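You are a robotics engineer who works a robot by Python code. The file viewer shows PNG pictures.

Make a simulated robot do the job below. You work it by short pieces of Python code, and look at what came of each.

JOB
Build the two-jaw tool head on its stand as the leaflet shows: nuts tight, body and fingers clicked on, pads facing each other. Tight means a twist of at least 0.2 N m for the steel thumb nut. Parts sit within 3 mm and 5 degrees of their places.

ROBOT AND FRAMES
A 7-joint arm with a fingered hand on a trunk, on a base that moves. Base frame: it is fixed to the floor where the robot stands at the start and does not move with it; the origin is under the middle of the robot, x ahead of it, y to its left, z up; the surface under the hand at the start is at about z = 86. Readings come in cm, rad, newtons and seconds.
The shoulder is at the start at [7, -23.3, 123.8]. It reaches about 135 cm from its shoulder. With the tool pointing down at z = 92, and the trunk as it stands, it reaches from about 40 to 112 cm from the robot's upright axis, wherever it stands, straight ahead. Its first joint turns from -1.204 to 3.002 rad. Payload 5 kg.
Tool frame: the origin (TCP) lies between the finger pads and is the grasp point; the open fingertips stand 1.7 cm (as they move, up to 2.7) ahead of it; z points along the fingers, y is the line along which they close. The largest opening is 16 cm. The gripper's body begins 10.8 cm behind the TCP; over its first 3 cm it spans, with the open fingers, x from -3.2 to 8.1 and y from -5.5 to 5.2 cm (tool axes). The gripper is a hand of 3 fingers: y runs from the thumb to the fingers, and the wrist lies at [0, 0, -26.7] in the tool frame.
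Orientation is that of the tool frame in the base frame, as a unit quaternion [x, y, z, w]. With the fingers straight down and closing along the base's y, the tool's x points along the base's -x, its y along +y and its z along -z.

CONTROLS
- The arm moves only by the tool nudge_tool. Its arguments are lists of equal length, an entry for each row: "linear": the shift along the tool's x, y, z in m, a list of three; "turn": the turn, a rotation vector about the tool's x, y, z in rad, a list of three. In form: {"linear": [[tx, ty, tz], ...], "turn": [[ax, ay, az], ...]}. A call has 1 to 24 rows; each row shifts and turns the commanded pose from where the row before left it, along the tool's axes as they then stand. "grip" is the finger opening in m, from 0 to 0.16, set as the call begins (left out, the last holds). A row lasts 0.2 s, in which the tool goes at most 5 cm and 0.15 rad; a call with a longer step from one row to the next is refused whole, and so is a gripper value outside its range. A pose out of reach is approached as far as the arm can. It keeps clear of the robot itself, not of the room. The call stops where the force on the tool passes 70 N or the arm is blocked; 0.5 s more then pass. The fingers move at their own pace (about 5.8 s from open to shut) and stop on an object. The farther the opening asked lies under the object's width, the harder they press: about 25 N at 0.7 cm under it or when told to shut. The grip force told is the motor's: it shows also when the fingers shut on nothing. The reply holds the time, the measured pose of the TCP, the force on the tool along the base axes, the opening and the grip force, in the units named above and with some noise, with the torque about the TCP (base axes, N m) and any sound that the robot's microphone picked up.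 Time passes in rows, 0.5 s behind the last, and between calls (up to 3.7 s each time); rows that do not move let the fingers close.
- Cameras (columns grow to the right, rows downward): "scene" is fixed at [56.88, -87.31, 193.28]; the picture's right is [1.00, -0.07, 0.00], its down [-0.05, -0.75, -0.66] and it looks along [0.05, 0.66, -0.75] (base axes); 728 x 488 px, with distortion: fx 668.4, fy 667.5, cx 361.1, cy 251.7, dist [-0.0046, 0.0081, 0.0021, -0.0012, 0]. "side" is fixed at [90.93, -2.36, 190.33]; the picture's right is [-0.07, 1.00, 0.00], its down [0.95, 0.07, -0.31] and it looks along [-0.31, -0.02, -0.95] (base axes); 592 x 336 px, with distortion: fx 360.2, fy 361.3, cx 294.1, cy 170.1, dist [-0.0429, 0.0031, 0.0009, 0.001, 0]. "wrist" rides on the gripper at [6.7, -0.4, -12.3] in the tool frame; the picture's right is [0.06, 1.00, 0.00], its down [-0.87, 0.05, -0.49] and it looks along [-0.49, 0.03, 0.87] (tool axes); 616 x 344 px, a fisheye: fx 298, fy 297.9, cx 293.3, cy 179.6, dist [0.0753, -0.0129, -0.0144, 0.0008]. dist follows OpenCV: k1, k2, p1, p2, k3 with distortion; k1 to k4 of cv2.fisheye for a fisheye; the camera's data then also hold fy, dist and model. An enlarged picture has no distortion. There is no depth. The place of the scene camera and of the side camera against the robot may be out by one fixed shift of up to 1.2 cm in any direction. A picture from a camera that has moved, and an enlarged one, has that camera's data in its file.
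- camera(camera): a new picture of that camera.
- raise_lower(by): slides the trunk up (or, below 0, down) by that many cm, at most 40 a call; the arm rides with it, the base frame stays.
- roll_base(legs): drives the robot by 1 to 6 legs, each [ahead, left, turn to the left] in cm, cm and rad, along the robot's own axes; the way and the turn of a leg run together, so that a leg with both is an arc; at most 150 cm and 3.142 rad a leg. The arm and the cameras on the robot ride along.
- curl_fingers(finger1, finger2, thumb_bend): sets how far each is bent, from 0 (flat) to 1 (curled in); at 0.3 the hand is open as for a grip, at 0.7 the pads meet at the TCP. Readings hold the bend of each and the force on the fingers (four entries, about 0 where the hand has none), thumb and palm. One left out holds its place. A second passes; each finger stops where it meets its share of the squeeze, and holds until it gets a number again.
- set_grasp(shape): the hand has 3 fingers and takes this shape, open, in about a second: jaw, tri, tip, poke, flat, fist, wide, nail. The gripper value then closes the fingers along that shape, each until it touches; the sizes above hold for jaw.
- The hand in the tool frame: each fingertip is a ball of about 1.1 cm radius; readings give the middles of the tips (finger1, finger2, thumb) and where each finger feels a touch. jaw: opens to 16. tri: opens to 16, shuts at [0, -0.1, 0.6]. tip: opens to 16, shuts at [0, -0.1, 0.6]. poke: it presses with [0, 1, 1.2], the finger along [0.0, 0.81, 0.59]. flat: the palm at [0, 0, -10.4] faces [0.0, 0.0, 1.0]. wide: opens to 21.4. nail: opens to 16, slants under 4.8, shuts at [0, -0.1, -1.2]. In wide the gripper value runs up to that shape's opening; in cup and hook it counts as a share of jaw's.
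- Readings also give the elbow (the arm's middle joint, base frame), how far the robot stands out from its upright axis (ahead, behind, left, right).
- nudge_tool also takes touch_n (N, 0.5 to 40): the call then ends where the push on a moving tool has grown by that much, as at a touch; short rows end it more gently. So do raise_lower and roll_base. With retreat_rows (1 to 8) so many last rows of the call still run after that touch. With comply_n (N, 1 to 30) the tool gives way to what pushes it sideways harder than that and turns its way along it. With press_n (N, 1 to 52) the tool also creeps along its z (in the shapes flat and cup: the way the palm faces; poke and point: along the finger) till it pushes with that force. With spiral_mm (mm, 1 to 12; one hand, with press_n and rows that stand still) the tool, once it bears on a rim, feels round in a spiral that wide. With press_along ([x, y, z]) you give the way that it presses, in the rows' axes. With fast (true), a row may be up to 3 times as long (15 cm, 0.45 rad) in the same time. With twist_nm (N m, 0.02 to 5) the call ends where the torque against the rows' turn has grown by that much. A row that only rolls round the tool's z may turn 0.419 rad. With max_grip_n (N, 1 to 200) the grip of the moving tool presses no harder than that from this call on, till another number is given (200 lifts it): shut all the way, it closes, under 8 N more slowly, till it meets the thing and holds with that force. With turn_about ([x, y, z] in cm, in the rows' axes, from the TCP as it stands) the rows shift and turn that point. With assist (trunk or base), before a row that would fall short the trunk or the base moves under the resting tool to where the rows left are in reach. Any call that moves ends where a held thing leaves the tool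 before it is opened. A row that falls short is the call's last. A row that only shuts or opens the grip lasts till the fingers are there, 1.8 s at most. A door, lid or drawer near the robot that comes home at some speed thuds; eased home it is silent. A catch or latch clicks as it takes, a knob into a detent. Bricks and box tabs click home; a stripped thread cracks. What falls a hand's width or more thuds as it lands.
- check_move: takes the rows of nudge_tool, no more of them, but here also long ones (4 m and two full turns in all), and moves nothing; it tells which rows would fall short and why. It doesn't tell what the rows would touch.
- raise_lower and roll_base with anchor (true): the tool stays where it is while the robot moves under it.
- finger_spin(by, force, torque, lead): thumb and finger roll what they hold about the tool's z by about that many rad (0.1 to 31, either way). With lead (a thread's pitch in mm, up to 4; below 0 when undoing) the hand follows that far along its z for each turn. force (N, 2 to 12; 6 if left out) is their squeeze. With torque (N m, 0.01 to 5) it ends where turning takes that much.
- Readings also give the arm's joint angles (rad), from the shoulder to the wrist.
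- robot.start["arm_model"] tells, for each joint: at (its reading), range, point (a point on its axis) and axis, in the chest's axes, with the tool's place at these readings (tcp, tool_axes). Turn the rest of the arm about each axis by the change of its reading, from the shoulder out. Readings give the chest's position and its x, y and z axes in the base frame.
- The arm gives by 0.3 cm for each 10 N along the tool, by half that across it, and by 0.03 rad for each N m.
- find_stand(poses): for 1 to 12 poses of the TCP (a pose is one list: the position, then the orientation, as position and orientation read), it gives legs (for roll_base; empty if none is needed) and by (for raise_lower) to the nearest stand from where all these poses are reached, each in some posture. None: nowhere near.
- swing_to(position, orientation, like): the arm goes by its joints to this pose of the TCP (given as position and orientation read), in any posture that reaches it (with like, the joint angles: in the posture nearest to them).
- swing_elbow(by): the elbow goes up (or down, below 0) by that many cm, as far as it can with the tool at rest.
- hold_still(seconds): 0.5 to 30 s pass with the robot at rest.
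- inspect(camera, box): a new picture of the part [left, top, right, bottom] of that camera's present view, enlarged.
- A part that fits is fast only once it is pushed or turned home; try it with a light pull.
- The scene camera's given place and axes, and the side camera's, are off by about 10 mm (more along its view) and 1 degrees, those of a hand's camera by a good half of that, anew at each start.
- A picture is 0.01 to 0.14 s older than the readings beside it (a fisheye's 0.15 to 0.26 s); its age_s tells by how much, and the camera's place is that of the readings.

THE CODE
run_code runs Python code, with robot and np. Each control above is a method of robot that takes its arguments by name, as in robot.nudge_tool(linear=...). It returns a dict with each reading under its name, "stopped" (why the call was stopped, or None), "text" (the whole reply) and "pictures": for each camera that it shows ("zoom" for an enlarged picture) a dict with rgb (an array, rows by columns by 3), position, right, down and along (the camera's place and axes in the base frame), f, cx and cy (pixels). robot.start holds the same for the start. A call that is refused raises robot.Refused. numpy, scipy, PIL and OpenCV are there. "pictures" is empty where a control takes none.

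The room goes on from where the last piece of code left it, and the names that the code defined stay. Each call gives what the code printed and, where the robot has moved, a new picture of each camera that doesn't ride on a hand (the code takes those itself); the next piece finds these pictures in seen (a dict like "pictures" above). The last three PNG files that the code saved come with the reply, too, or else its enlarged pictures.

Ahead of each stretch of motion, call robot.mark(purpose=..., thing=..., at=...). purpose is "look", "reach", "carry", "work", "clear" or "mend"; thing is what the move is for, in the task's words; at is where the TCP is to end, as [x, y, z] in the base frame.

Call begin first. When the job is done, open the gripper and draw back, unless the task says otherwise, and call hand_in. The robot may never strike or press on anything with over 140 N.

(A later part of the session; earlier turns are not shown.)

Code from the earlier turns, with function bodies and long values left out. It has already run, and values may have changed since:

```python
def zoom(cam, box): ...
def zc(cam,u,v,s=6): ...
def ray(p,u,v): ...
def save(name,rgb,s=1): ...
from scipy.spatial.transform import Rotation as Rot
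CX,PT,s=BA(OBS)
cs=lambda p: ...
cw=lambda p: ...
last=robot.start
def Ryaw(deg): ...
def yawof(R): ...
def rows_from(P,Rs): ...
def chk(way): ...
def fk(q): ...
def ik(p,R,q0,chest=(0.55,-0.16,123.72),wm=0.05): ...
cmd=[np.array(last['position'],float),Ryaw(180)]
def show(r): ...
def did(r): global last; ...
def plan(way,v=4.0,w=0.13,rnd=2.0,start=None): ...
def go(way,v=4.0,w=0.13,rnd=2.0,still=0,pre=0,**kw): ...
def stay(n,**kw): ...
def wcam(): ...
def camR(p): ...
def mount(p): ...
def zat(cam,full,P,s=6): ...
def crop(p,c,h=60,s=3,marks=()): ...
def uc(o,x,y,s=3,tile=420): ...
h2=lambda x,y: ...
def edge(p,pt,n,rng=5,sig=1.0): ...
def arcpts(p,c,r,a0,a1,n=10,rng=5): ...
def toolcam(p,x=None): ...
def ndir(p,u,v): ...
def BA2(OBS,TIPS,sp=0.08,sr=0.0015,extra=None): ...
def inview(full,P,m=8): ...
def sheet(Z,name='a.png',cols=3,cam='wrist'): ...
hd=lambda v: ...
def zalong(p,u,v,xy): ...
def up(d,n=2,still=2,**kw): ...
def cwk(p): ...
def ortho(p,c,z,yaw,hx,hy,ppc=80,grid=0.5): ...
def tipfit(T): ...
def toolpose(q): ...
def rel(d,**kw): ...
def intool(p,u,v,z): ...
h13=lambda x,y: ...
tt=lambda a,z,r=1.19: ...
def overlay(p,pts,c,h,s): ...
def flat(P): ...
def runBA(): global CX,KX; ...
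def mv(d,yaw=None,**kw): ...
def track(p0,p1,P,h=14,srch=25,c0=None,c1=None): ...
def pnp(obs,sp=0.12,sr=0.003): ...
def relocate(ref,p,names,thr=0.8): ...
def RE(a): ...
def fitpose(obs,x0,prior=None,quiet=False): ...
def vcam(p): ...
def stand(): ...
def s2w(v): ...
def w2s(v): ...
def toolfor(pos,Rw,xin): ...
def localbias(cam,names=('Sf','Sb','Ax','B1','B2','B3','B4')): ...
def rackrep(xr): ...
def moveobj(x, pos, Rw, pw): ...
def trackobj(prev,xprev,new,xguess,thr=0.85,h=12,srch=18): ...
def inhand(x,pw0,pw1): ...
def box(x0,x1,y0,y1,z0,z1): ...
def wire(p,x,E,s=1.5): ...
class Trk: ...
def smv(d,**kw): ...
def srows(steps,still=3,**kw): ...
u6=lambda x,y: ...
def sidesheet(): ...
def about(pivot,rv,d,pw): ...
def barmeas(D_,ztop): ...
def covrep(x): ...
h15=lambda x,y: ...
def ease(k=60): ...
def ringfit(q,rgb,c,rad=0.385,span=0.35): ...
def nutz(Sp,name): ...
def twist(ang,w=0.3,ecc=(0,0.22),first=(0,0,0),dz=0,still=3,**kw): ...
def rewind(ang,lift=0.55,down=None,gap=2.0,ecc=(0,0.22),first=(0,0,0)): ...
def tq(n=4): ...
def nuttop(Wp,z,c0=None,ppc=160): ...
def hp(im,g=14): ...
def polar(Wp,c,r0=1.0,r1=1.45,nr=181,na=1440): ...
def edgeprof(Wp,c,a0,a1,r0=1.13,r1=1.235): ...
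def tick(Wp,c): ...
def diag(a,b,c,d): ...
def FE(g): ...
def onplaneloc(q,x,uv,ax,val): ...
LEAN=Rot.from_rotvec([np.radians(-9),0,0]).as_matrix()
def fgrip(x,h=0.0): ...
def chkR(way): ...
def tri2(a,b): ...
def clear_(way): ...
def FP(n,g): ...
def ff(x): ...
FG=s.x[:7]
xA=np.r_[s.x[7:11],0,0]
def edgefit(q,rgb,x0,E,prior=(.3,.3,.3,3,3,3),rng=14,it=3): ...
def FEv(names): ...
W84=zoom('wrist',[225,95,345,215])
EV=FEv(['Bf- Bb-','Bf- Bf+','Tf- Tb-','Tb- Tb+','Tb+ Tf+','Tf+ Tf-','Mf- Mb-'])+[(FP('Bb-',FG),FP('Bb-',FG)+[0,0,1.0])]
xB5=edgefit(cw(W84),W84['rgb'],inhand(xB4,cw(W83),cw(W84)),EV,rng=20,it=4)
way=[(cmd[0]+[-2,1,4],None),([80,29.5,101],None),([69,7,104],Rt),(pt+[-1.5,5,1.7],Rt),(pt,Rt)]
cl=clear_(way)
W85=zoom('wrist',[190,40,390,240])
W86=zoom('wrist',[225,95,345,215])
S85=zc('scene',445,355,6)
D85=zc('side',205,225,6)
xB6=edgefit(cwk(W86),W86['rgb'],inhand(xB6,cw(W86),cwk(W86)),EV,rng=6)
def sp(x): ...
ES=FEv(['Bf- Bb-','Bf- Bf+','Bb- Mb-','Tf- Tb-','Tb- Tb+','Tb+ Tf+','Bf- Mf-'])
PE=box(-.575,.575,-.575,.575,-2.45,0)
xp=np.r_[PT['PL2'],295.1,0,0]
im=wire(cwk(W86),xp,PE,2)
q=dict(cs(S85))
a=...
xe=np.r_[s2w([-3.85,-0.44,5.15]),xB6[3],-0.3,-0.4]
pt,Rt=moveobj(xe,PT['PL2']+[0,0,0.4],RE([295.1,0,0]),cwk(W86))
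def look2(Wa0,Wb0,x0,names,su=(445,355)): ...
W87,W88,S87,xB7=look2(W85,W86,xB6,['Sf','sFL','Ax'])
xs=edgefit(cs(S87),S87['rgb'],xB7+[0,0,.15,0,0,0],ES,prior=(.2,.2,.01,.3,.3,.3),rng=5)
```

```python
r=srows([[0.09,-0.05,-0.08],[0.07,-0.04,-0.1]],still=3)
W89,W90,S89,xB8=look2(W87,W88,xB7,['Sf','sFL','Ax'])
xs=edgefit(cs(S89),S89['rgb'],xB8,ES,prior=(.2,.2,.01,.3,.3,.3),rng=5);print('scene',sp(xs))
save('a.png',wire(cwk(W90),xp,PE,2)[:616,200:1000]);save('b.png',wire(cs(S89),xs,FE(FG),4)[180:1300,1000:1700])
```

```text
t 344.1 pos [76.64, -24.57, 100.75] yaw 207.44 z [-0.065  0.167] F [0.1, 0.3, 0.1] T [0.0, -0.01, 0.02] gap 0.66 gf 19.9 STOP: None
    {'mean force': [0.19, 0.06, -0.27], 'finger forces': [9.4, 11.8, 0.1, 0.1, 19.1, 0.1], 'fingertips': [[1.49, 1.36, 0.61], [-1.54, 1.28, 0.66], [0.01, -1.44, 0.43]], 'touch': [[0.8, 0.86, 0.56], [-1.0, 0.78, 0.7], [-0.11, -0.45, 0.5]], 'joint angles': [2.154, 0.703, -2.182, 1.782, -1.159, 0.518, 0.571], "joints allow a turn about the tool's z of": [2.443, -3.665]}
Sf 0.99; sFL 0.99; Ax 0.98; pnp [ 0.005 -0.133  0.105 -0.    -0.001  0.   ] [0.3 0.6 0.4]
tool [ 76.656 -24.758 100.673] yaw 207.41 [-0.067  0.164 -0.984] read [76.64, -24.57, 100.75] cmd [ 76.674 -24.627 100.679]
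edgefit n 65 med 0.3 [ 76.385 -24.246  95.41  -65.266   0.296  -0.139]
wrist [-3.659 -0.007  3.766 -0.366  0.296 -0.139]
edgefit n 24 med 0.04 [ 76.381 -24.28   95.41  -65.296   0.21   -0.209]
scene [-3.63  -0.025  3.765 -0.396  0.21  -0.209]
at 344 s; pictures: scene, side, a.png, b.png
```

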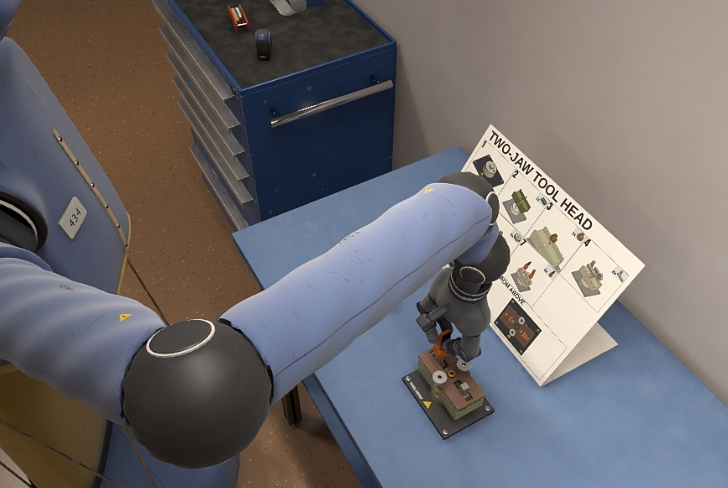

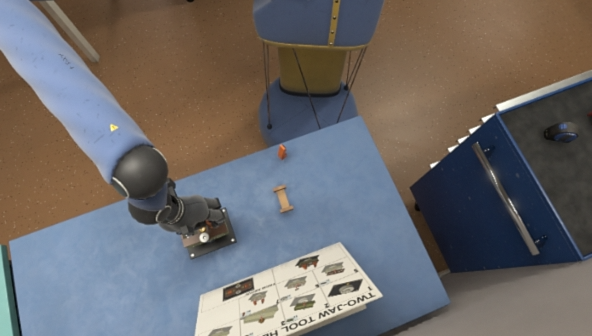

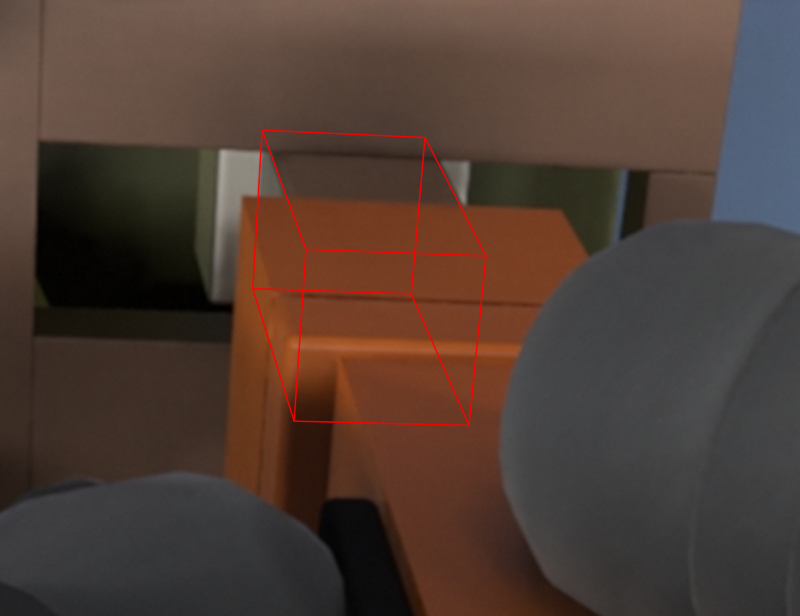

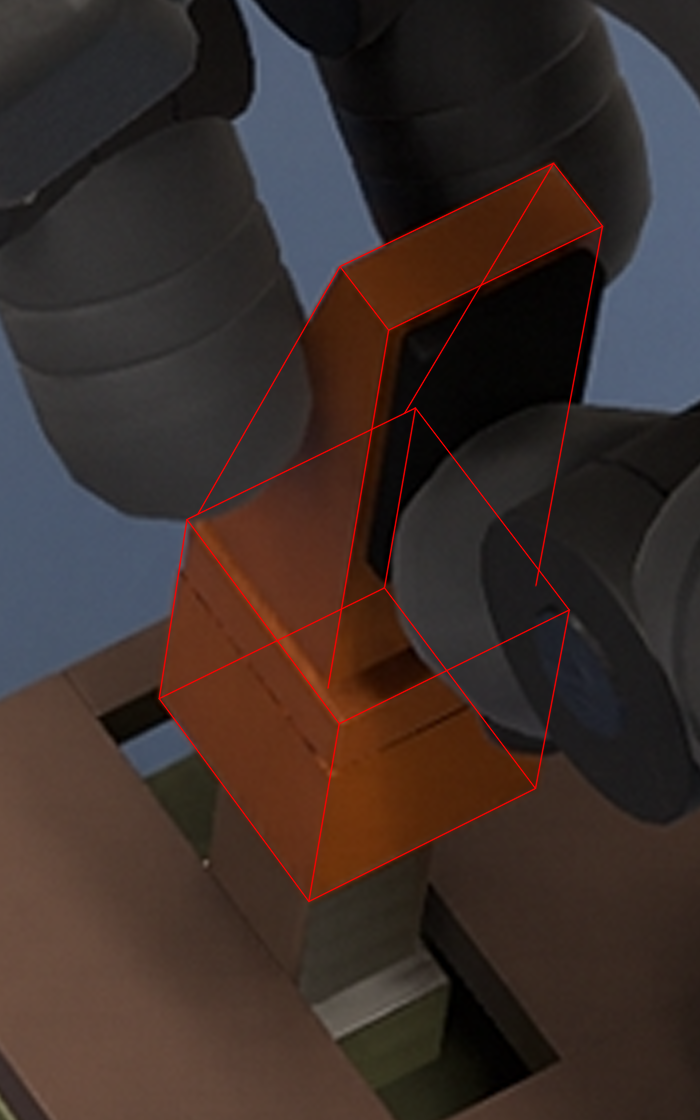

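```python
r=srows([[-0.035,-0.02,-0.08]]+[[0,0,-0.1]]*4+[[0,0,-0.16]]*9,still=2,touch_n=3.5)
W91,W92,S91,xB9=look2(W89,W90,xB8,['Sf','sFL','Ax'])
xs=edgefit(cs(S91),S91['rgb'],xB9,ES,prior=(.2,.2,.01,.3,.3,.3),rng=5);print('scene',sp(xs))
save('a.png',wire(cwk(W92),xp,PE,2)[:616,200:1000]);save('b.png',S91['rgb'],1.5)
```

```text
t 347.6 pos [76.59, -24.55, 98.97] yaw 207.33 z [-0.069  0.164] F [-0.3, 0.6, -1.6] T [-0.03, -0.01, -0.03] gap 0.65 gf 20.2 STOP: stopped in row 15: the force on the tool changed by as much as was asked; the commanded pose now lies on the row's line, as far along as the tool got
    {'finger forces': [9.4, 12.2, 0.0, 0.1, 18.9, 0.0], 'fingertips': [[1.49, 1.36, 0.61], [-1.54, 1.28, 0.66], [0.01, -1.44, 0.43]], 'touch': [[0.8, 0.81, 0.6], [-1.01, 0.82, 0.73], [0.05, -0.53, 0.56]], 'joint angles': [2.129, 0.707, -2.18, 1.784, -1.148, 0.496, 0.572], "joints allow a turn about the tool's z of": [2.443, -3.665], 'heard': 'snap', 'stopped in row 15': "the force on the tool changed by as much as was asked; the commanded pose now lies on the row's line, as far along as the tool got"}
Sf 0.99; sFL 0.99; Ax 0.96; pnp [ 0.087 -0.075  0.052  0.001  0.001  0.   ] [0.3 0.1 0.4]
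tool [ 76.732 -24.727  98.929] yaw 207.38 [-0.068  0.166 -0.984] read [76.59, -24.55, 98.97] cmd [ 76.59 -24.55  98.97]
edgefit n 65 med 0.3 [ 76.43  -24.219  93.66  -65.851   0.393  -0.555]
wrist [-3.665  0.045  2.015 -0.951  0.393 -0.555]
edgefit n 23 med 0.03 [ 76.427 -24.24   93.66  -65.951   0.251  -0.447]
scene [-3.646  0.033  2.015 -1.051  0.251 -0.447]
at 348 s; pictures: scene, side, a.png, b.png
```

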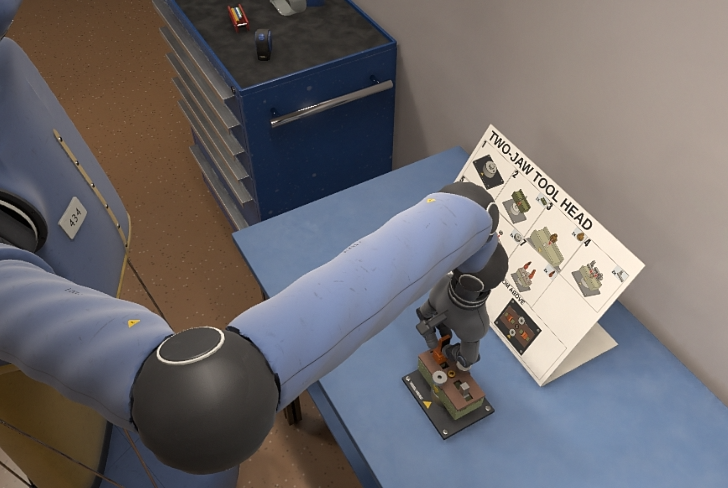

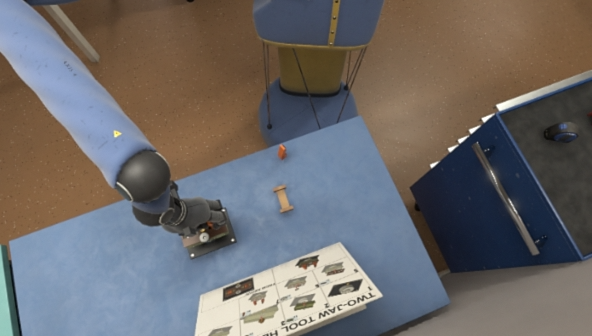

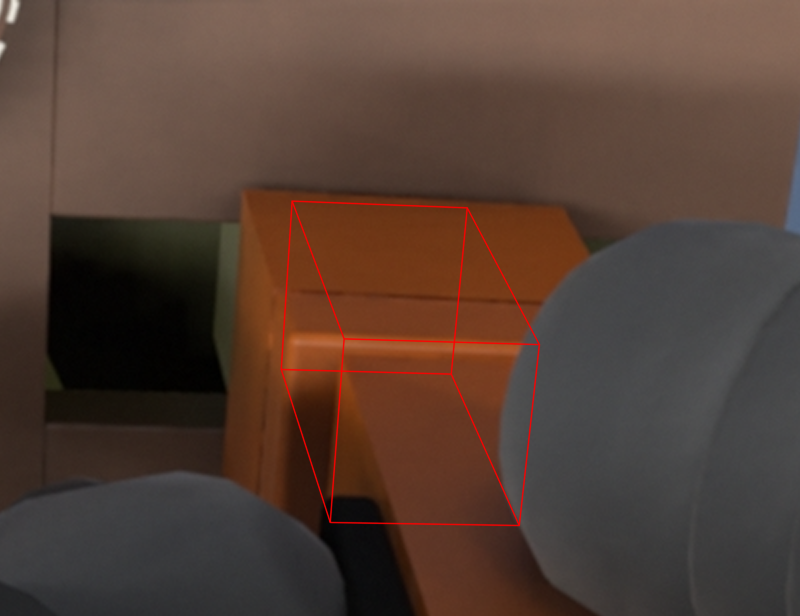

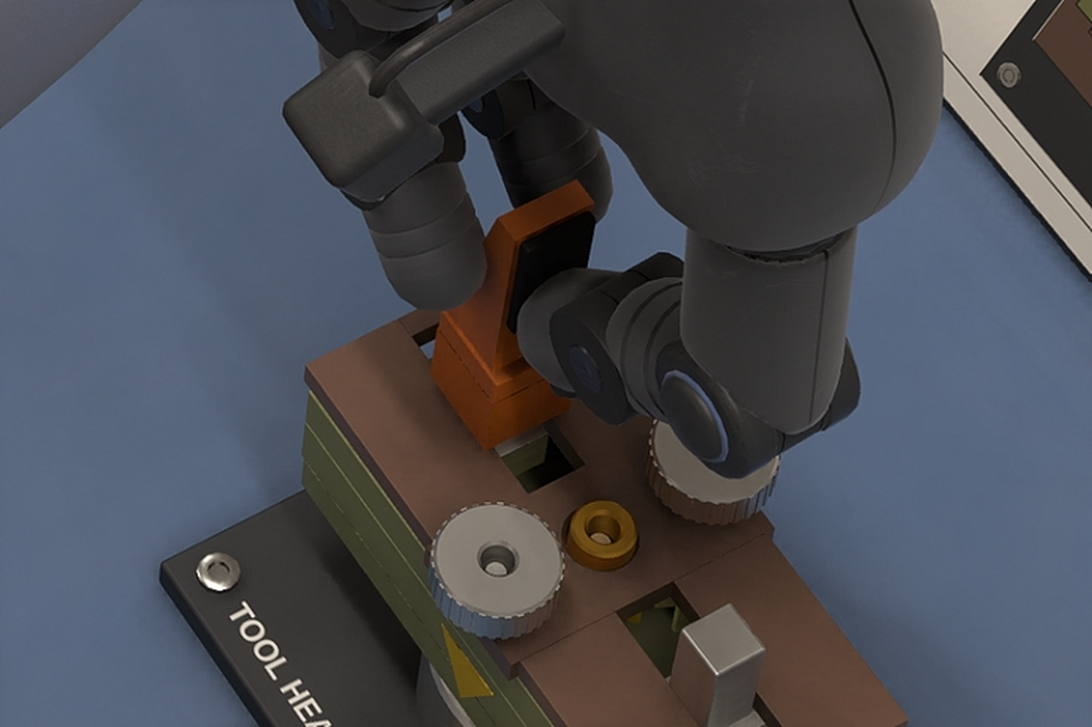

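```python
robot.mark(purpose='work',thing='far orange finger',at=last['position'])
r=srows([[0,0,-0.25],[0,0,-0.25]],still=2)
Sa=zc('scene',445,355,6);xa=edgefit(cs(Sa),Sa['rgb'],xs,ES,prior=(.01,.01,.3,.3,.3,.3),rng=5);print('pressed',sp(xa))
r=srows([[0,0,0.3],[0,0,0.3],[0,0,0.15]],still=2)
Sb_=zc('scene',445,355,6);xb_=edgefit(cs(Sb_),Sb_['rgb'],xs,ES,prior=(.01,.01,.3,.3,.3,.3),rng=5);print('pulled',sp(xb_))
save('b.png',np.hstack([Sa['rgb'][100:400,220:460],Sb_['rgb'][100:400,220:460]]),2.5)
```

```text
t 348.5 pos [76.63, -24.56, 98.98] yaw 207.56 z [-0.066  0.166] F [-1.7, 0.0, 8.6] T [0.01, 0.02, -0.02] gap 0.67 gf 20.3 STOP: None
    {'mean force': [-1.03, 0.34, 7.49], 'finger forces': [10.8, 14.0, 0.0, 0.1, 19.6, 0.1], 'fingertips': [[1.49, 1.36, 0.61], [-1.54, 1.28, 0.66], [0.01, -1.44, 0.43]], 'touch': [[0.86, 0.92, 0.53], [-1.01, 0.71, 0.64], [0.07, -0.56, 0.6]], 'joint angles': [2.126, 0.709, -2.178, 1.782, -1.147, 0.494, 0.569], "joints allow a turn about the tool's z of": [2.443, -3.665]}
edgefit n 23 med 0.04 [ 76.427 -24.24   93.653 -65.888   0.092  -0.433]
pressed [-3.646  0.033  2.008 -0.988  0.092 -0.433]
t 349.6 pos [76.56, -24.67, 99.0] yaw 207.57 z [-0.069  0.165] F [-0.2, 0.6, -6.6] T [-0.04, 0.03, 0.02] gap 0.65 gf 20.2 STOP: None
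    {'mean force': [-0.68, 0.58, -6.34], 'finger forces': [9.4, 11.7, 0.0, 0.1, 17.6, 0.1], 'fingertips': [[1.49, 1.36, 0.61], [-1.54, 1.28, 0.66], [0.01, -1.44, 0.43]], 'touch': [[0.86, 0.88, 0.69], [-1.05, 0.86, 0.69], [-0.01, -0.53, 0.6]], 'joint angles': [2.129, 0.709, -2.175, 1.785, -1.152, 0.494, 0.572], "joints allow a turn about the tool's z of": [2.443, -3.665]}
edgefit n 23 med 0.29 [ 76.423 -24.239  93.707 -65.978   0.143  -0.125]
pulled [-3.649  0.03   2.062 -1.078  0.143 -0.125]
at 350 s; pictures: scene, side, b.png
```

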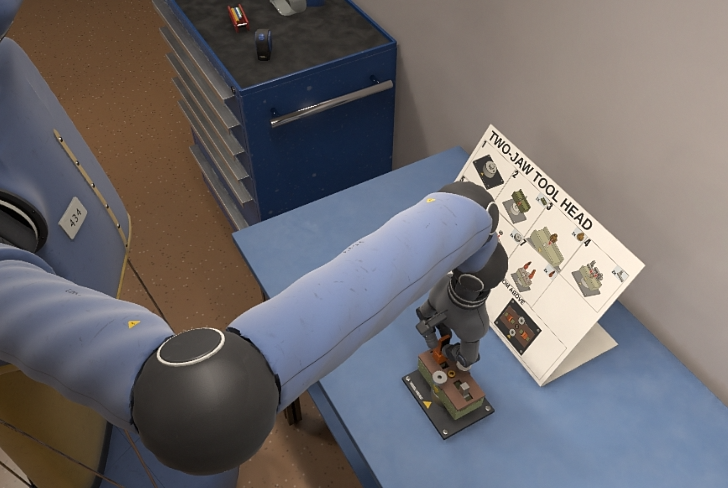

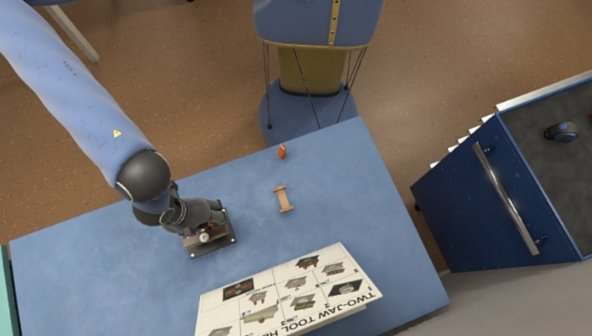

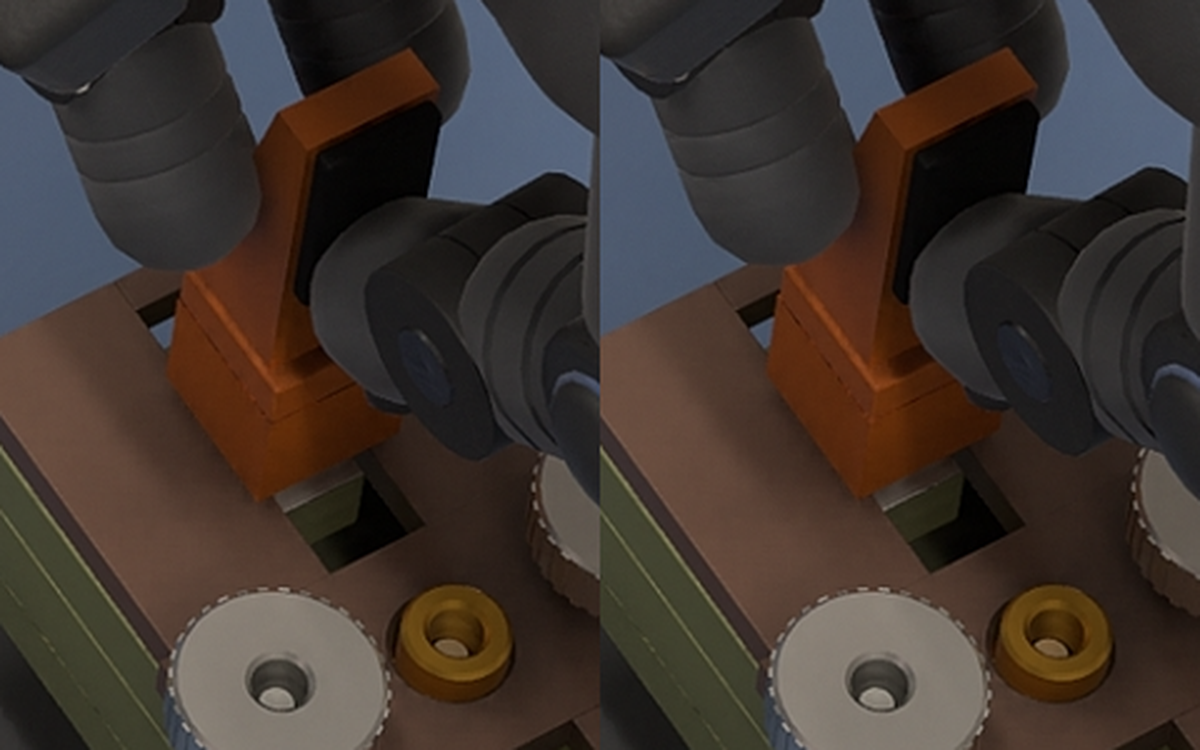

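```python
robot.mark(purpose='clear',thing='far orange finger',at=(cmd[0]+[0,0,4.5]).round(2).tolist())
r=srows([[0,0,-0.28]],still=0)
r=go([(cmd[0]+[0,0,4.6],None)],v=1.6,pre=3,grip=0.022)
pA,RA=fgrip(xA);print(pA,yawof(RA))
robot.mark(purpose='reach',thing='near orange finger',at=pA.round(2).tolist())
r=go([(cmd[0]+[-2.5,1.5,1.2],Ryaw(225)@LEAN),([64,-15.5,103.5],Ryaw(305)@LEAN),(pA+[1,-0.7,8],Ryaw(393)@LEAN),(pA+[0,0,4.5],RA)],v=3,w=0.145,rnd=2,still=2,grip=0.03)
W93=zoom('wrist',[235,85,325,175])
EV0=FEv(['Bf- Bb-','Bf- Bf+','Bb- Mb-','Tf- Tb-','Tb- Tb+','Tb+ Tf+','Tf+ Tf-','Mf- Mb-'])
save('a.png',wire(cw(W93),xA,FE(FG),2))
S93=zc('scene',450,365,6);D93=zc('side',205,228,6);save('b.png',S93['rgb'],1.5);save('c.png',D93['rgb'],1.5)
```

```text
t 350.0 pos [76.57, -24.65, 98.97] yaw 207.57 z [-0.067  0.164] F [-0.3, 0.5, -2.0] T [0.0, 0.01, -0.05] gap 0.65 gf 20.7 STOP: None
    {'finger forces': [9.3, 12.5, 0.1, 0.0, 18.6, 0.1], 'fingertips': [[1.49, 1.36, 0.61], [-1.54, 1.28, 0.66], [0.01, -1.44, 0.43]], 'touch': [[0.73, 0.93, 0.61], [-1.07, 0.75, 0.71], [-0.05, -0.47, 0.59]], 'joint angles': [2.128, 0.709, -2.175, 1.785, -1.15, 0.492, 0.572], "joints allow a turn about the tool's z of": [2.443, -3.665]}
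t 352.9 pos [76.71, -24.7, 103.61] yaw 207.32 z [-0.067  0.166] F [0.2, 0.4, 0.4] T [-0.01, 0.0, -0.03] gap 2.23 gf 0.0 STOP: None
    {'finger forces': [0.0, 0.1, 0.0, 0.0, 0.0, 0.0], 'fingertips': [[1.45, 2.12, 0.57], [-1.46, 2.23, 0.6], [0.04, -2.28, 0.51]], 'joint angles': [2.183, 0.7, -2.168, 1.772, -1.192, 0.55, 0.56], "joints allow a turn about the tool's z of": [2.443, -3.665]}
[52.183 -7.586 91.476] 46.48715092647427
t 358.2 pos [53.04, -8.2, 98.32] yaw 37.08 z [ 0.093 -0.127] F [-0.5, 0.5, -0.3] T [-0.01, 0.03, -0.01] gap 3.0 gf 0.1 STOP: None
    {'finger forces': [0.0, 0.1, 0.0, 0.0, 0.0, 0.1], 'fingertips': [[1.55, 2.57, 0.59], [-1.53, 2.6, 0.62], [0.03, -2.82, 0.5]], 'joint angles': [2.313, 0.337, -2.138, 2.377, -1.047, 0.248, -1.888], "joints allow a turn about the tool's z of": [4.887, -1.047]}
t 359.6 pos [52.39, -7.75, 95.88] yaw 46.29 z [ 0.111 -0.107] F [-0.4, 0.6, 0.9] T [-0.05, 0.04, 0.0] gap 3.0 gf 0.0 STOP: None
    {'mean force': [0.38, 0.02, -0.08], 'finger forces': [0.0, 0.1, 0.0, 0.0, 0.0, 0.1], 'fingertips': [[1.55, 2.57, 0.59], [-1.53, 2.6, 0.62], [0.03, -2.82, 0.5]], 'joint angles': [2.272, 0.325, -2.149, 2.402, -1.033, 0.169, -2.019], "joints allow a turn about the tool's z of": [5.061, -0.873]}
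at 360 s; pictures: scene, side, a.png, b.png, c.png
```

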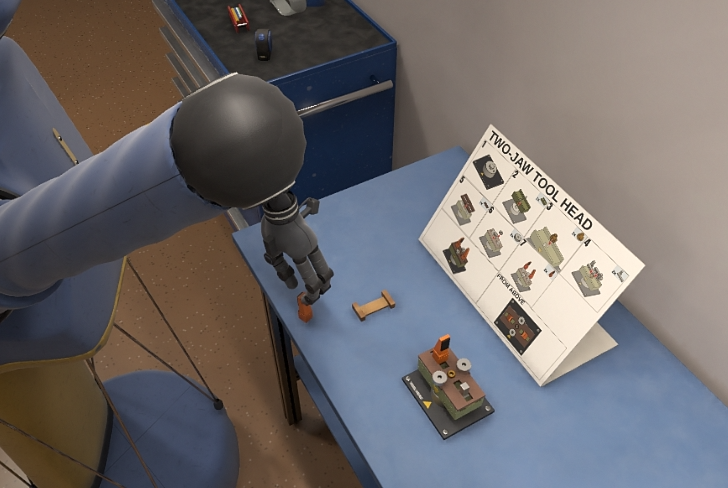

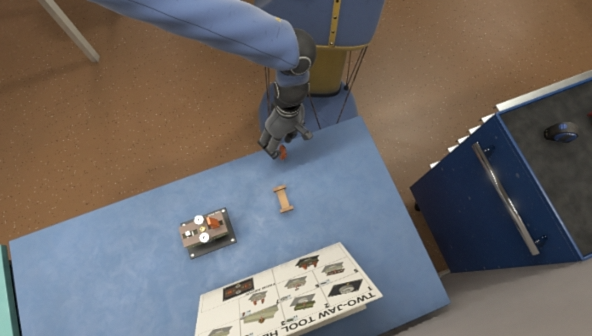

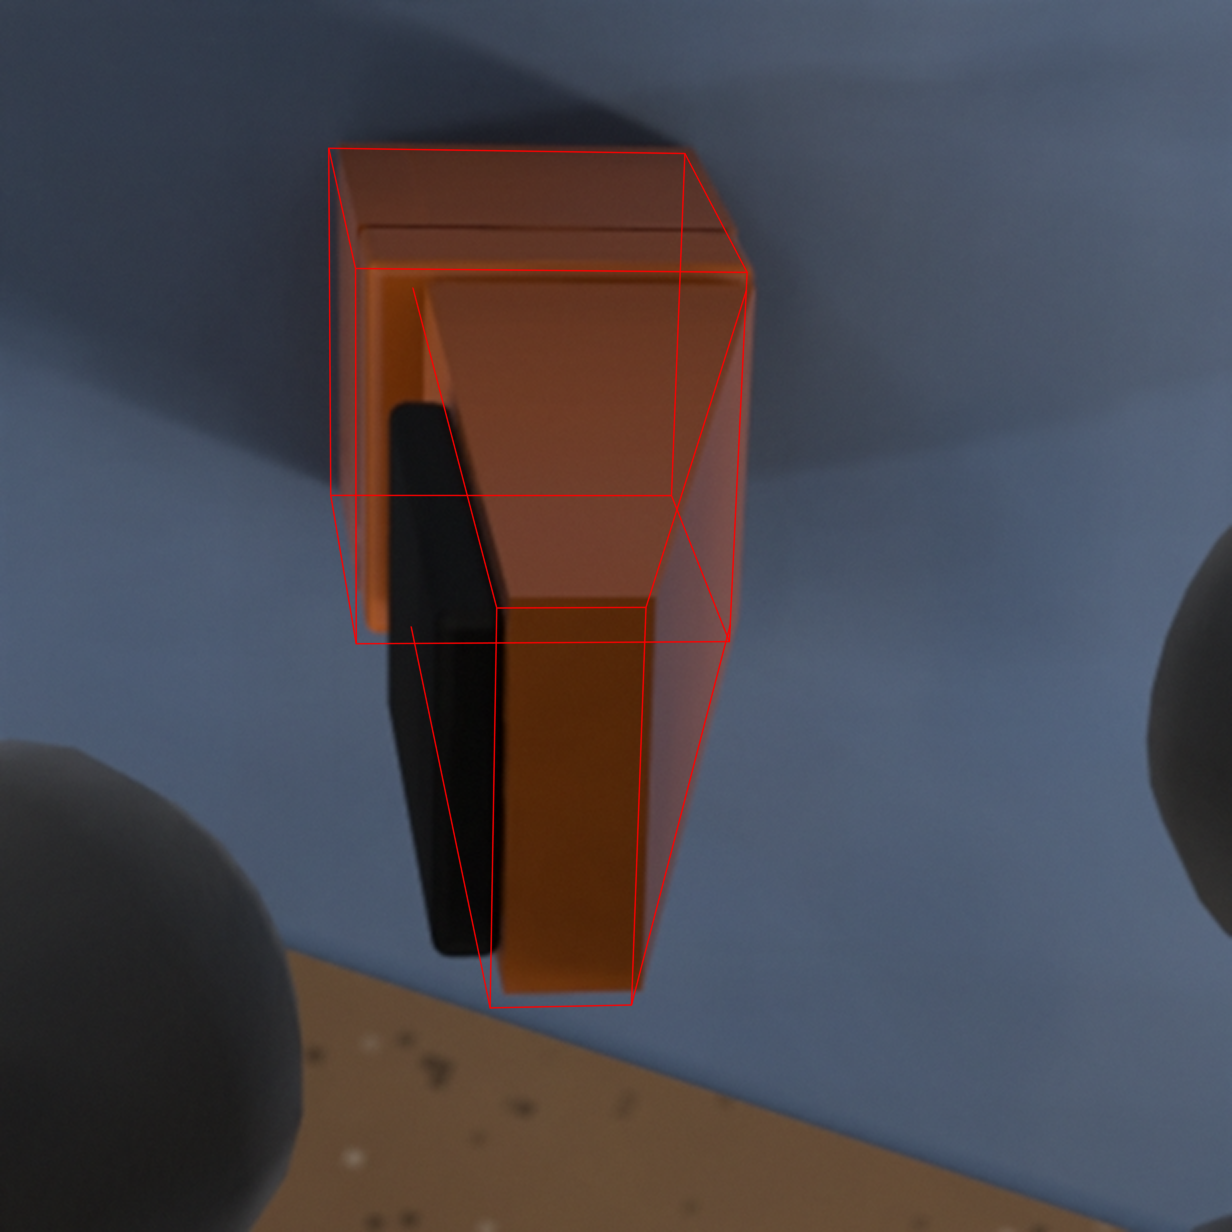

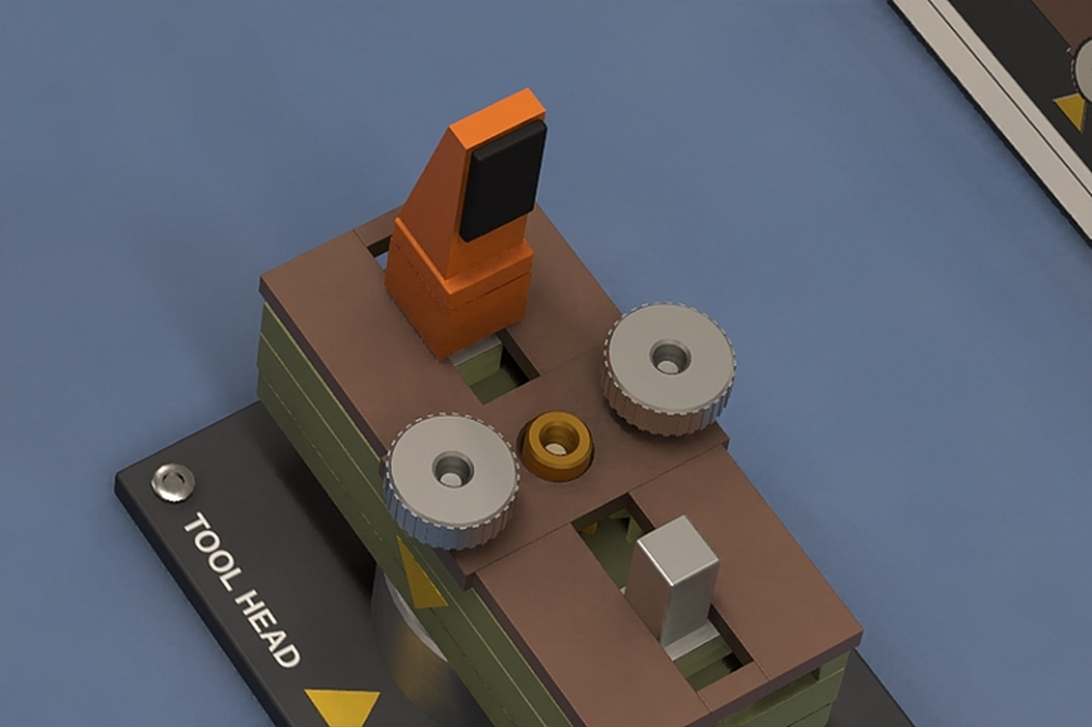

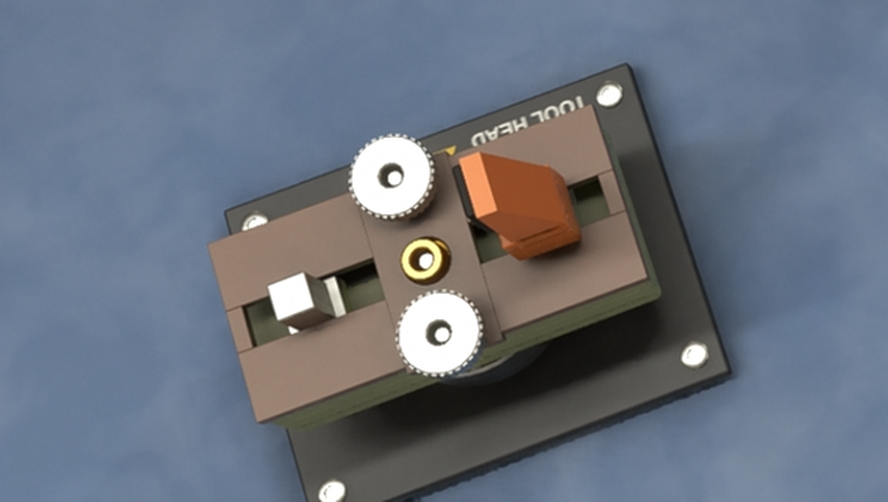

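```python
xA2=edgefit(cw(W93),W93['rgb'],xA,EV0,prior=(.3,.3,.1,1,.2,.2))
pg,Rg=fgrip(xA2);t,R=toolpose(cw(W93));print(pg-t)
Rc=Rg@R.T@cmd[1]
r=go([(cmd[0]+(pg-t)*[1,1,0.4],Rc),(cmd[0]+pg-t,Rc)],v=1.5,rnd=0.5,still=2,grip=0.018)
W94=zoom('wrist',[225,95,345,215])
xA3=edgefit(cw(W94),W94['rgb'],xA2,EV0,prior=(.3,.3,.1,1,.2,.2),rng=20,it=4)
save('a.png',wire(cw(W94),xA3,FE(FG),1.5))
pg,Rg=fgrip(xA3);t,R=toolpose(cw(W94));print('miss in tool',R.T@(pg-t))
```

```text
edgefit n 79 med 0.34 [ 52.591  -7.968  85.905 136.636   0.02    0.005]
[-0.091  0.274 -4.362]
t 361.1 pos [52.31, -7.5, 91.48] yaw 46.82 z [ 0.117 -0.106] F [0.6, 0.1, 0.2] T [0.0, -0.03, 0.01] gap 1.75 gf 0.0 STOP: None
    {'mean force': [0.03, 0.17, -0.14], 'finger forces': [0.1, 0.0, 0.1, 0.1, 0.1, 0.1], 'fingertips': [[1.51, 2.0, 0.76], [-1.51, 2.0, 0.59], [0.0, -2.19, 0.53]], 'joint angles': [2.201, 0.29, -2.183, 2.4, -1.021, 0.068, -2.004], "joints allow a turn about the tool's z of": [4.887, -0.873]}
edgefit n 71 med 0.26 [ 52.615  -7.903  85.962 136.002  -0.035  -0.118]
miss in tool [-0.039  0.028 -0.075]
at 361 s; pictures: scene, side, a.png
```

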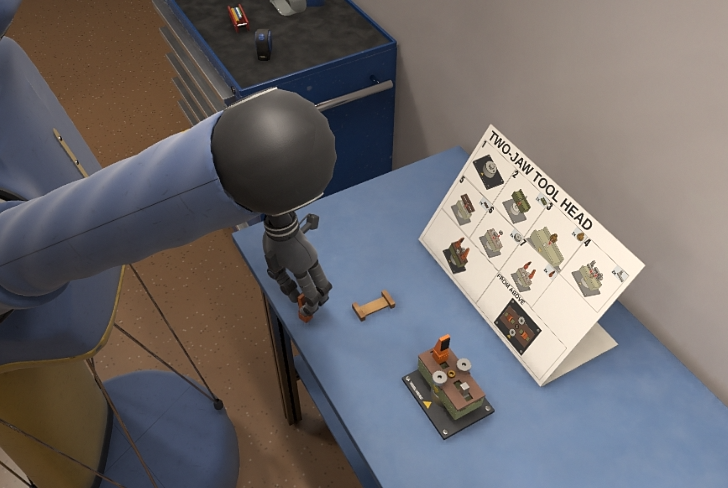

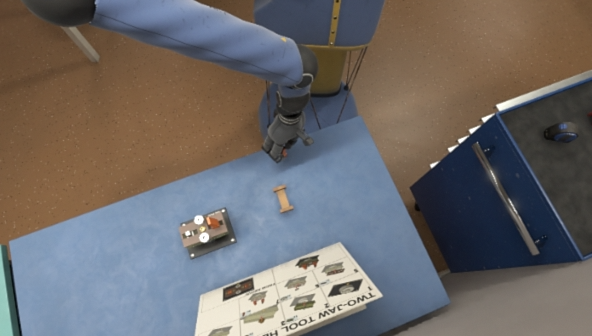

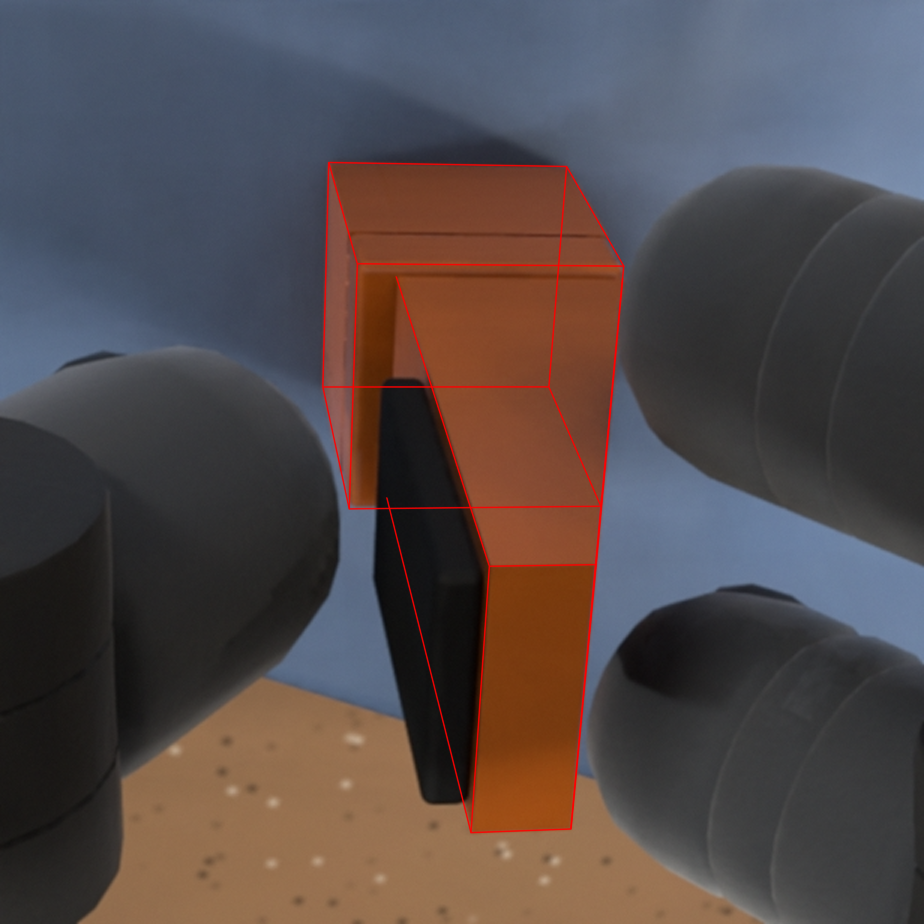

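```python
t,R=toolpose(cwk(W92))
def ontoolx(uv,xv):
    o,d=ray(cs(S91),*h15(*uv));o=R.T@(o-t);d=R.T@d;P=o+d*(xv-o[0])/d[0];return P
pip=ontoolx((693,422),1.45);dip=ontoolx((584,368),1.2);print(pip,dip)
pw,dw=[w2s(t+R@(P*[0,1,1])) for P in (pip,dip)];print(pw,dw)
corner=np.array([3.75-1.0,0,2.0+6.9]);ax=(pw-dw)/np.linalg.norm(pw-dw);v=corner-dw;print('to link axis',np.linalg.norm(v-ax*(v@ax)),'to pip',np.linalg.norm(corner-pw),'to dip',np.linalg.norm(corner-dw))
xg=np.r_[s2w([3.75,0,2.0]),115.1,0,0]
save('a.png',wire(cs(S91),xg,FE(FG),1.5));save('b.png',wire(cwk(W91),xg,FE(FG),1.5))
```

```text
[ 1.45  -5.211 -4.826] [ 1.2   -2.539 -1.55 ]
[ 2.911  0.28  11.102] [-0.303  0.196  8.356]
to link axis 1.589343160072794 to pip 2.22577126048432 to dip 3.1071768690929766
at 361 s; pictures: a.png, b.png
```

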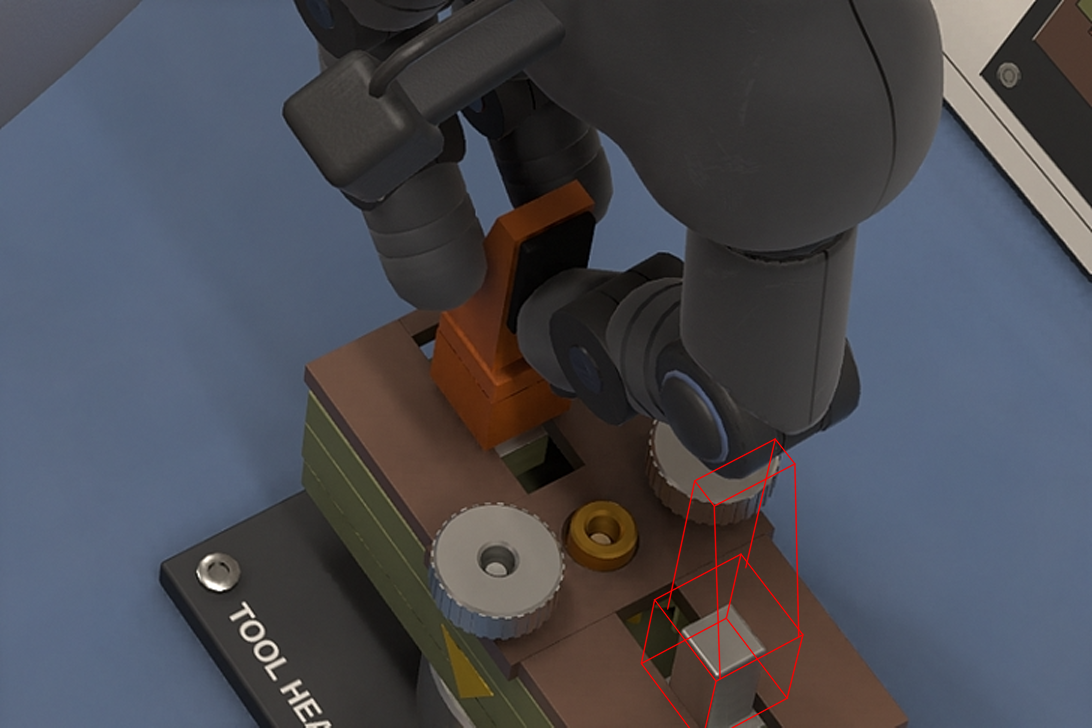

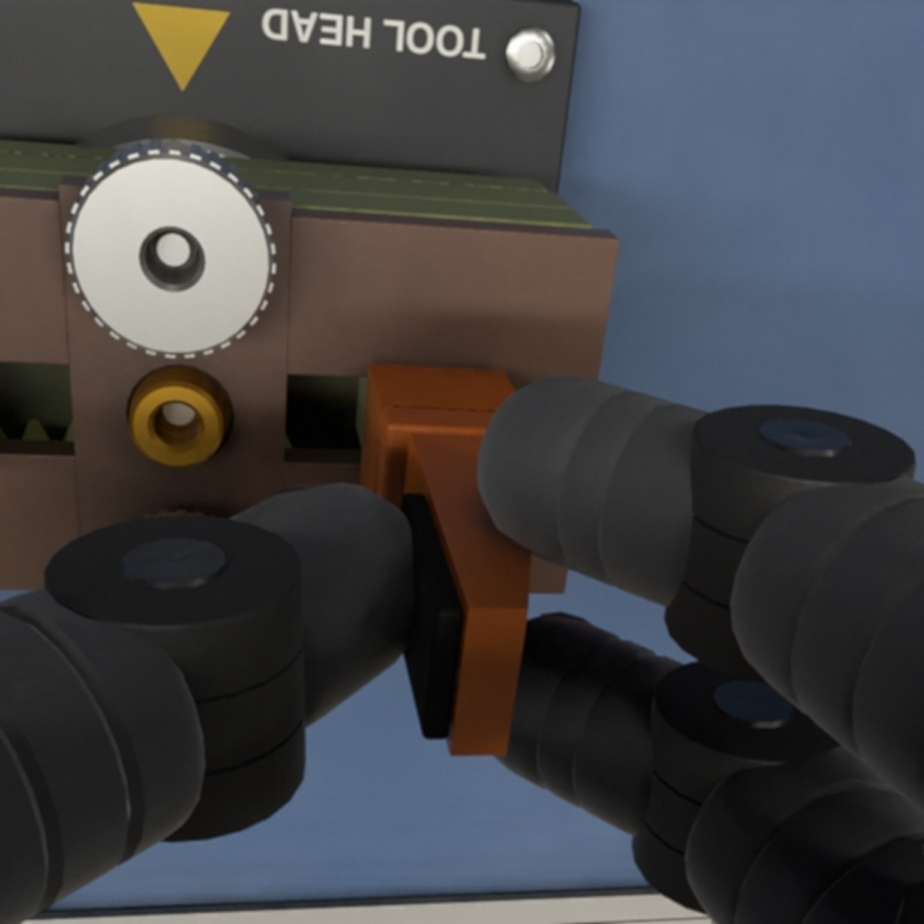

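```python
Rc=cmd[1]@Rot.from_rotvec([np.radians(2.5),0,0]).as_matrix()
pc=cmd[0]+cmd[1]@np.array([-0.03,-0.03,0.5])-Rc@np.array([0,0,0.5])+[0,0,0.55]
r=go([(pc,Rc)],v=0.7)
r=stay(4,grip=0.0,max_grip_n=12)
assert r['gripper_force']>8 and min(r['finger forces'][0],r['finger forces'][1],r['finger forces'][4])>2
robot.mark(purpose='carry',thing='near orange finger',at=s2w([3.25,0,7.9]).round(2).tolist())
W95=zoom('wrist',[225,95,345,215]);xA4=edgefit(cw(W95),W95['rgb'],xA3,EV,rng=24,it=4)
if np.abs(xA4[4:]).max()<6:
    r=mv([0,0,2.5],v=1.2,still=2,grip=0.0,max_grip_n=20)
W96=zoom('wrist',[225,95,345,215])
xA5=edgefit(cw(W96),W96['rgb'],inhand(xA4,cw(W95),cw(W96)),EV,rng=20,it=4)
save('a.png',wire(cw(W96),xA5,FE(FG),1.5))
```

```text
t 361.8 pos [52.16, -7.59, 92.07] yaw 46.88 z [ 0.088 -0.077] F [-1.2, 0.0, 0.0] T [0.02, -0.02, 0.02] gap 1.81 gf 0.0 STOP: None
    {'finger forces': [0.0, 0.0, 0.0, 0.1, 0.0, 0.0], 'fingertips': [[1.51, 2.0, 0.76], [-1.51, 2.0, 0.59], [0.0, -2.19, 0.53]], 'joint angles': [2.203, 0.328, -2.178, 2.393, -1.005, 0.099, -2.04], "joints allow a turn about the tool's z of": [5.061, -0.873]}
t 363.6 pos [52.18, -7.54, 92.13] yaw 46.88 z [ 0.088 -0.077] F [0.0, -0.1, 0.5] T [-0.03, 0.0, -0.02] gap 0.73 gf 11.7 STOP: None
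    {'mean force': [-0.05, 0.12, 0.07], 'finger forces': [5.0, 6.1, 0.0, 0.1, 10.2, 0.1], 'fingertips': [[1.47, 1.22, 0.59], [-1.49, 1.44, 0.7], [-0.07, -1.42, 0.42]], 'touch': [[0.87, 0.79, 0.54], [-1.02, 0.67, 0.59], [0.02, -0.58, 0.66]], 'joint angles': [2.203, 0.328, -2.178, 2.393, -1.004, 0.099, -2.04], "joints allow a turn about the tool's z of": [5.061, -0.873]}
edgefit n 65 med 0.14 [ 52.589  -7.822  86.203 134.577  -2.234  -1.008]
t 364.9 pos [52.21, -7.42, 94.5] yaw 46.88 z [ 0.088 -0.077] F [-0.2, -0.5, -0.1] T [-0.03, 0.01, -0.03] gap 0.6 gf 20.1 STOP: None
    {'mean force': [-0.06, -0.31, -0.06], 'finger forces': [8.6, 14.7, 0.0, 0.1, 16.0, 0.1], 'fingertips': [[1.59, 0.83, 0.49], [-1.49, 1.44, 0.7], [-0.02, -1.29, 0.42]], 'touch': [[0.61, 0.81, 0.5], [-1.09, 0.8, 0.6], [-0.1, -0.42, 0.44]], 'joint angles': [2.246, 0.34, -2.162, 2.396, -1.005, 0.15, -2.042], "joints allow a turn about the tool's z of": [5.061, -0.873]}
edgefit n 55 med 0.28 [ 52.604  -7.703  89.333 129.144  -2.177  -0.511]
at 365 s; pictures: scene, side, a.png
```

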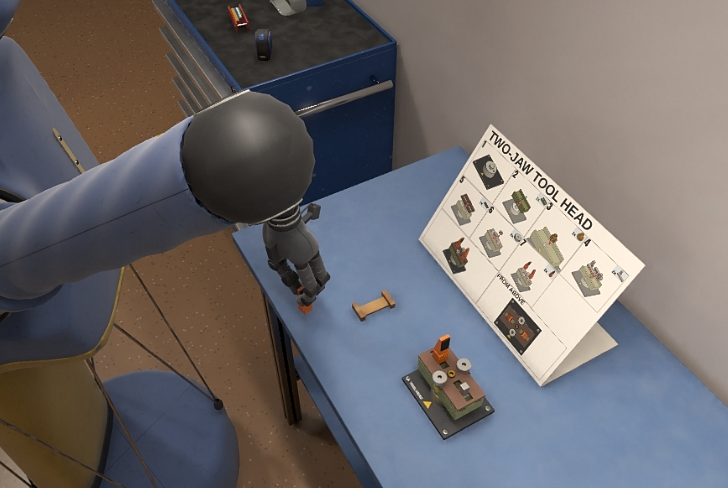

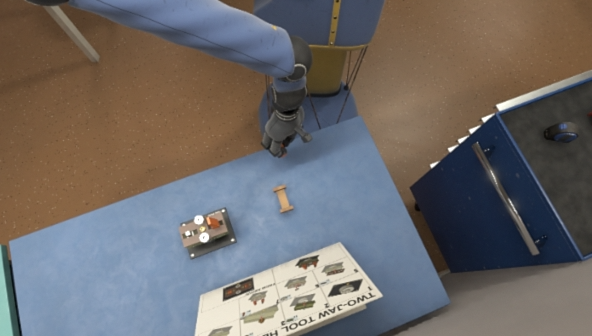

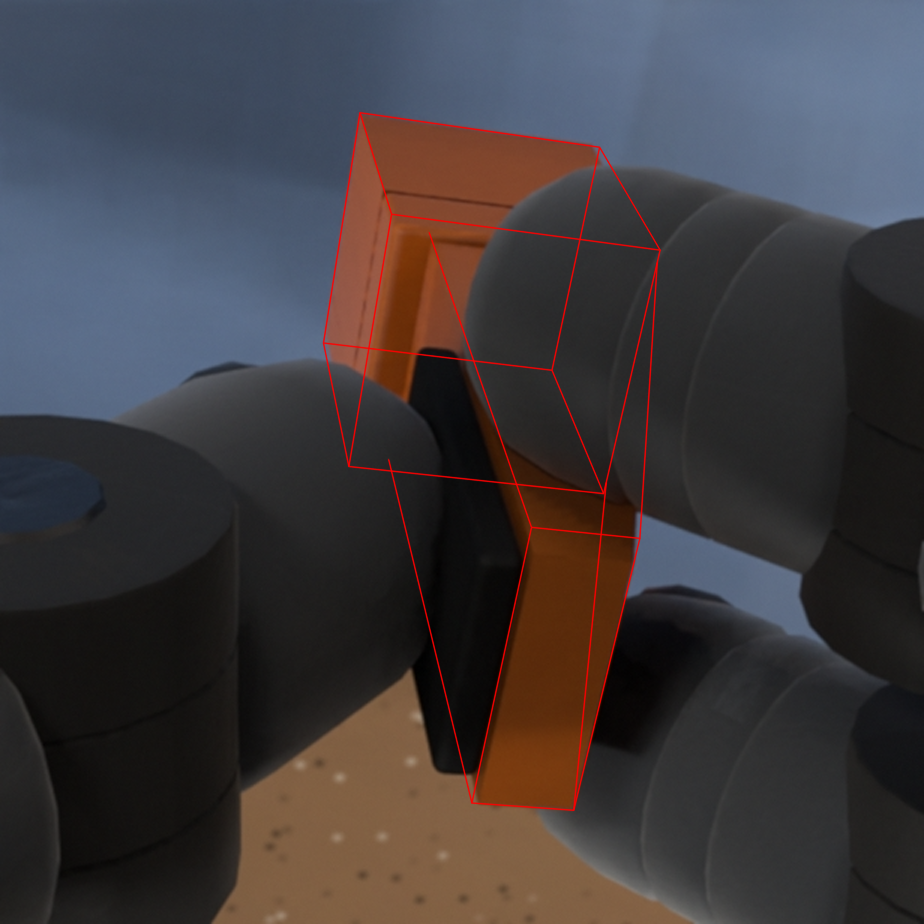

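```python
W97=zoom('wrist',[225,95,345,215])
r=did(robot.hold_still(seconds=1.0))
W98=zoom('wrist',[225,95,345,215])
save('a.png',W98['rgb'],2)
d1=np.abs(W96['rgb'].astype(int)-W98['rgb']).clip(0,60)*4;d2=np.abs(W97['rgb'].astype(int)-W98['rgb']).clip(0,60)*4
save('b.png',np.hstack([d1,d2]).astype(np.uint8))
```

```text
t 365.9 pos [52.2, -7.42, 94.5] yaw 46.88 z [ 0.088 -0.077] F [0.3, 0.4, 0.3] T [0.0, 0.02, 0.02] gap 0.56 gf 20.4 STOP: None
    {'mean force': [0.09, -0.22, -0.38], 'finger forces': [8.7, 14.9, 0.1, 0.0, 16.2, 0.0], 'fingertips': [[1.59, 0.83, 0.49], [-1.49, 1.44, 0.7], [-0.02, -1.29, 0.42]], 'touch': [[0.71, 0.78, 0.55], [-1.06, 0.72, 0.59], [-0.12, -0.45, 0.51]], 'joint angles': [2.246, 0.34, -2.162, 2.396, -1.005, 0.15, -2.042]}
at 366 s; pictures: scene, side, a.png, b.png
```

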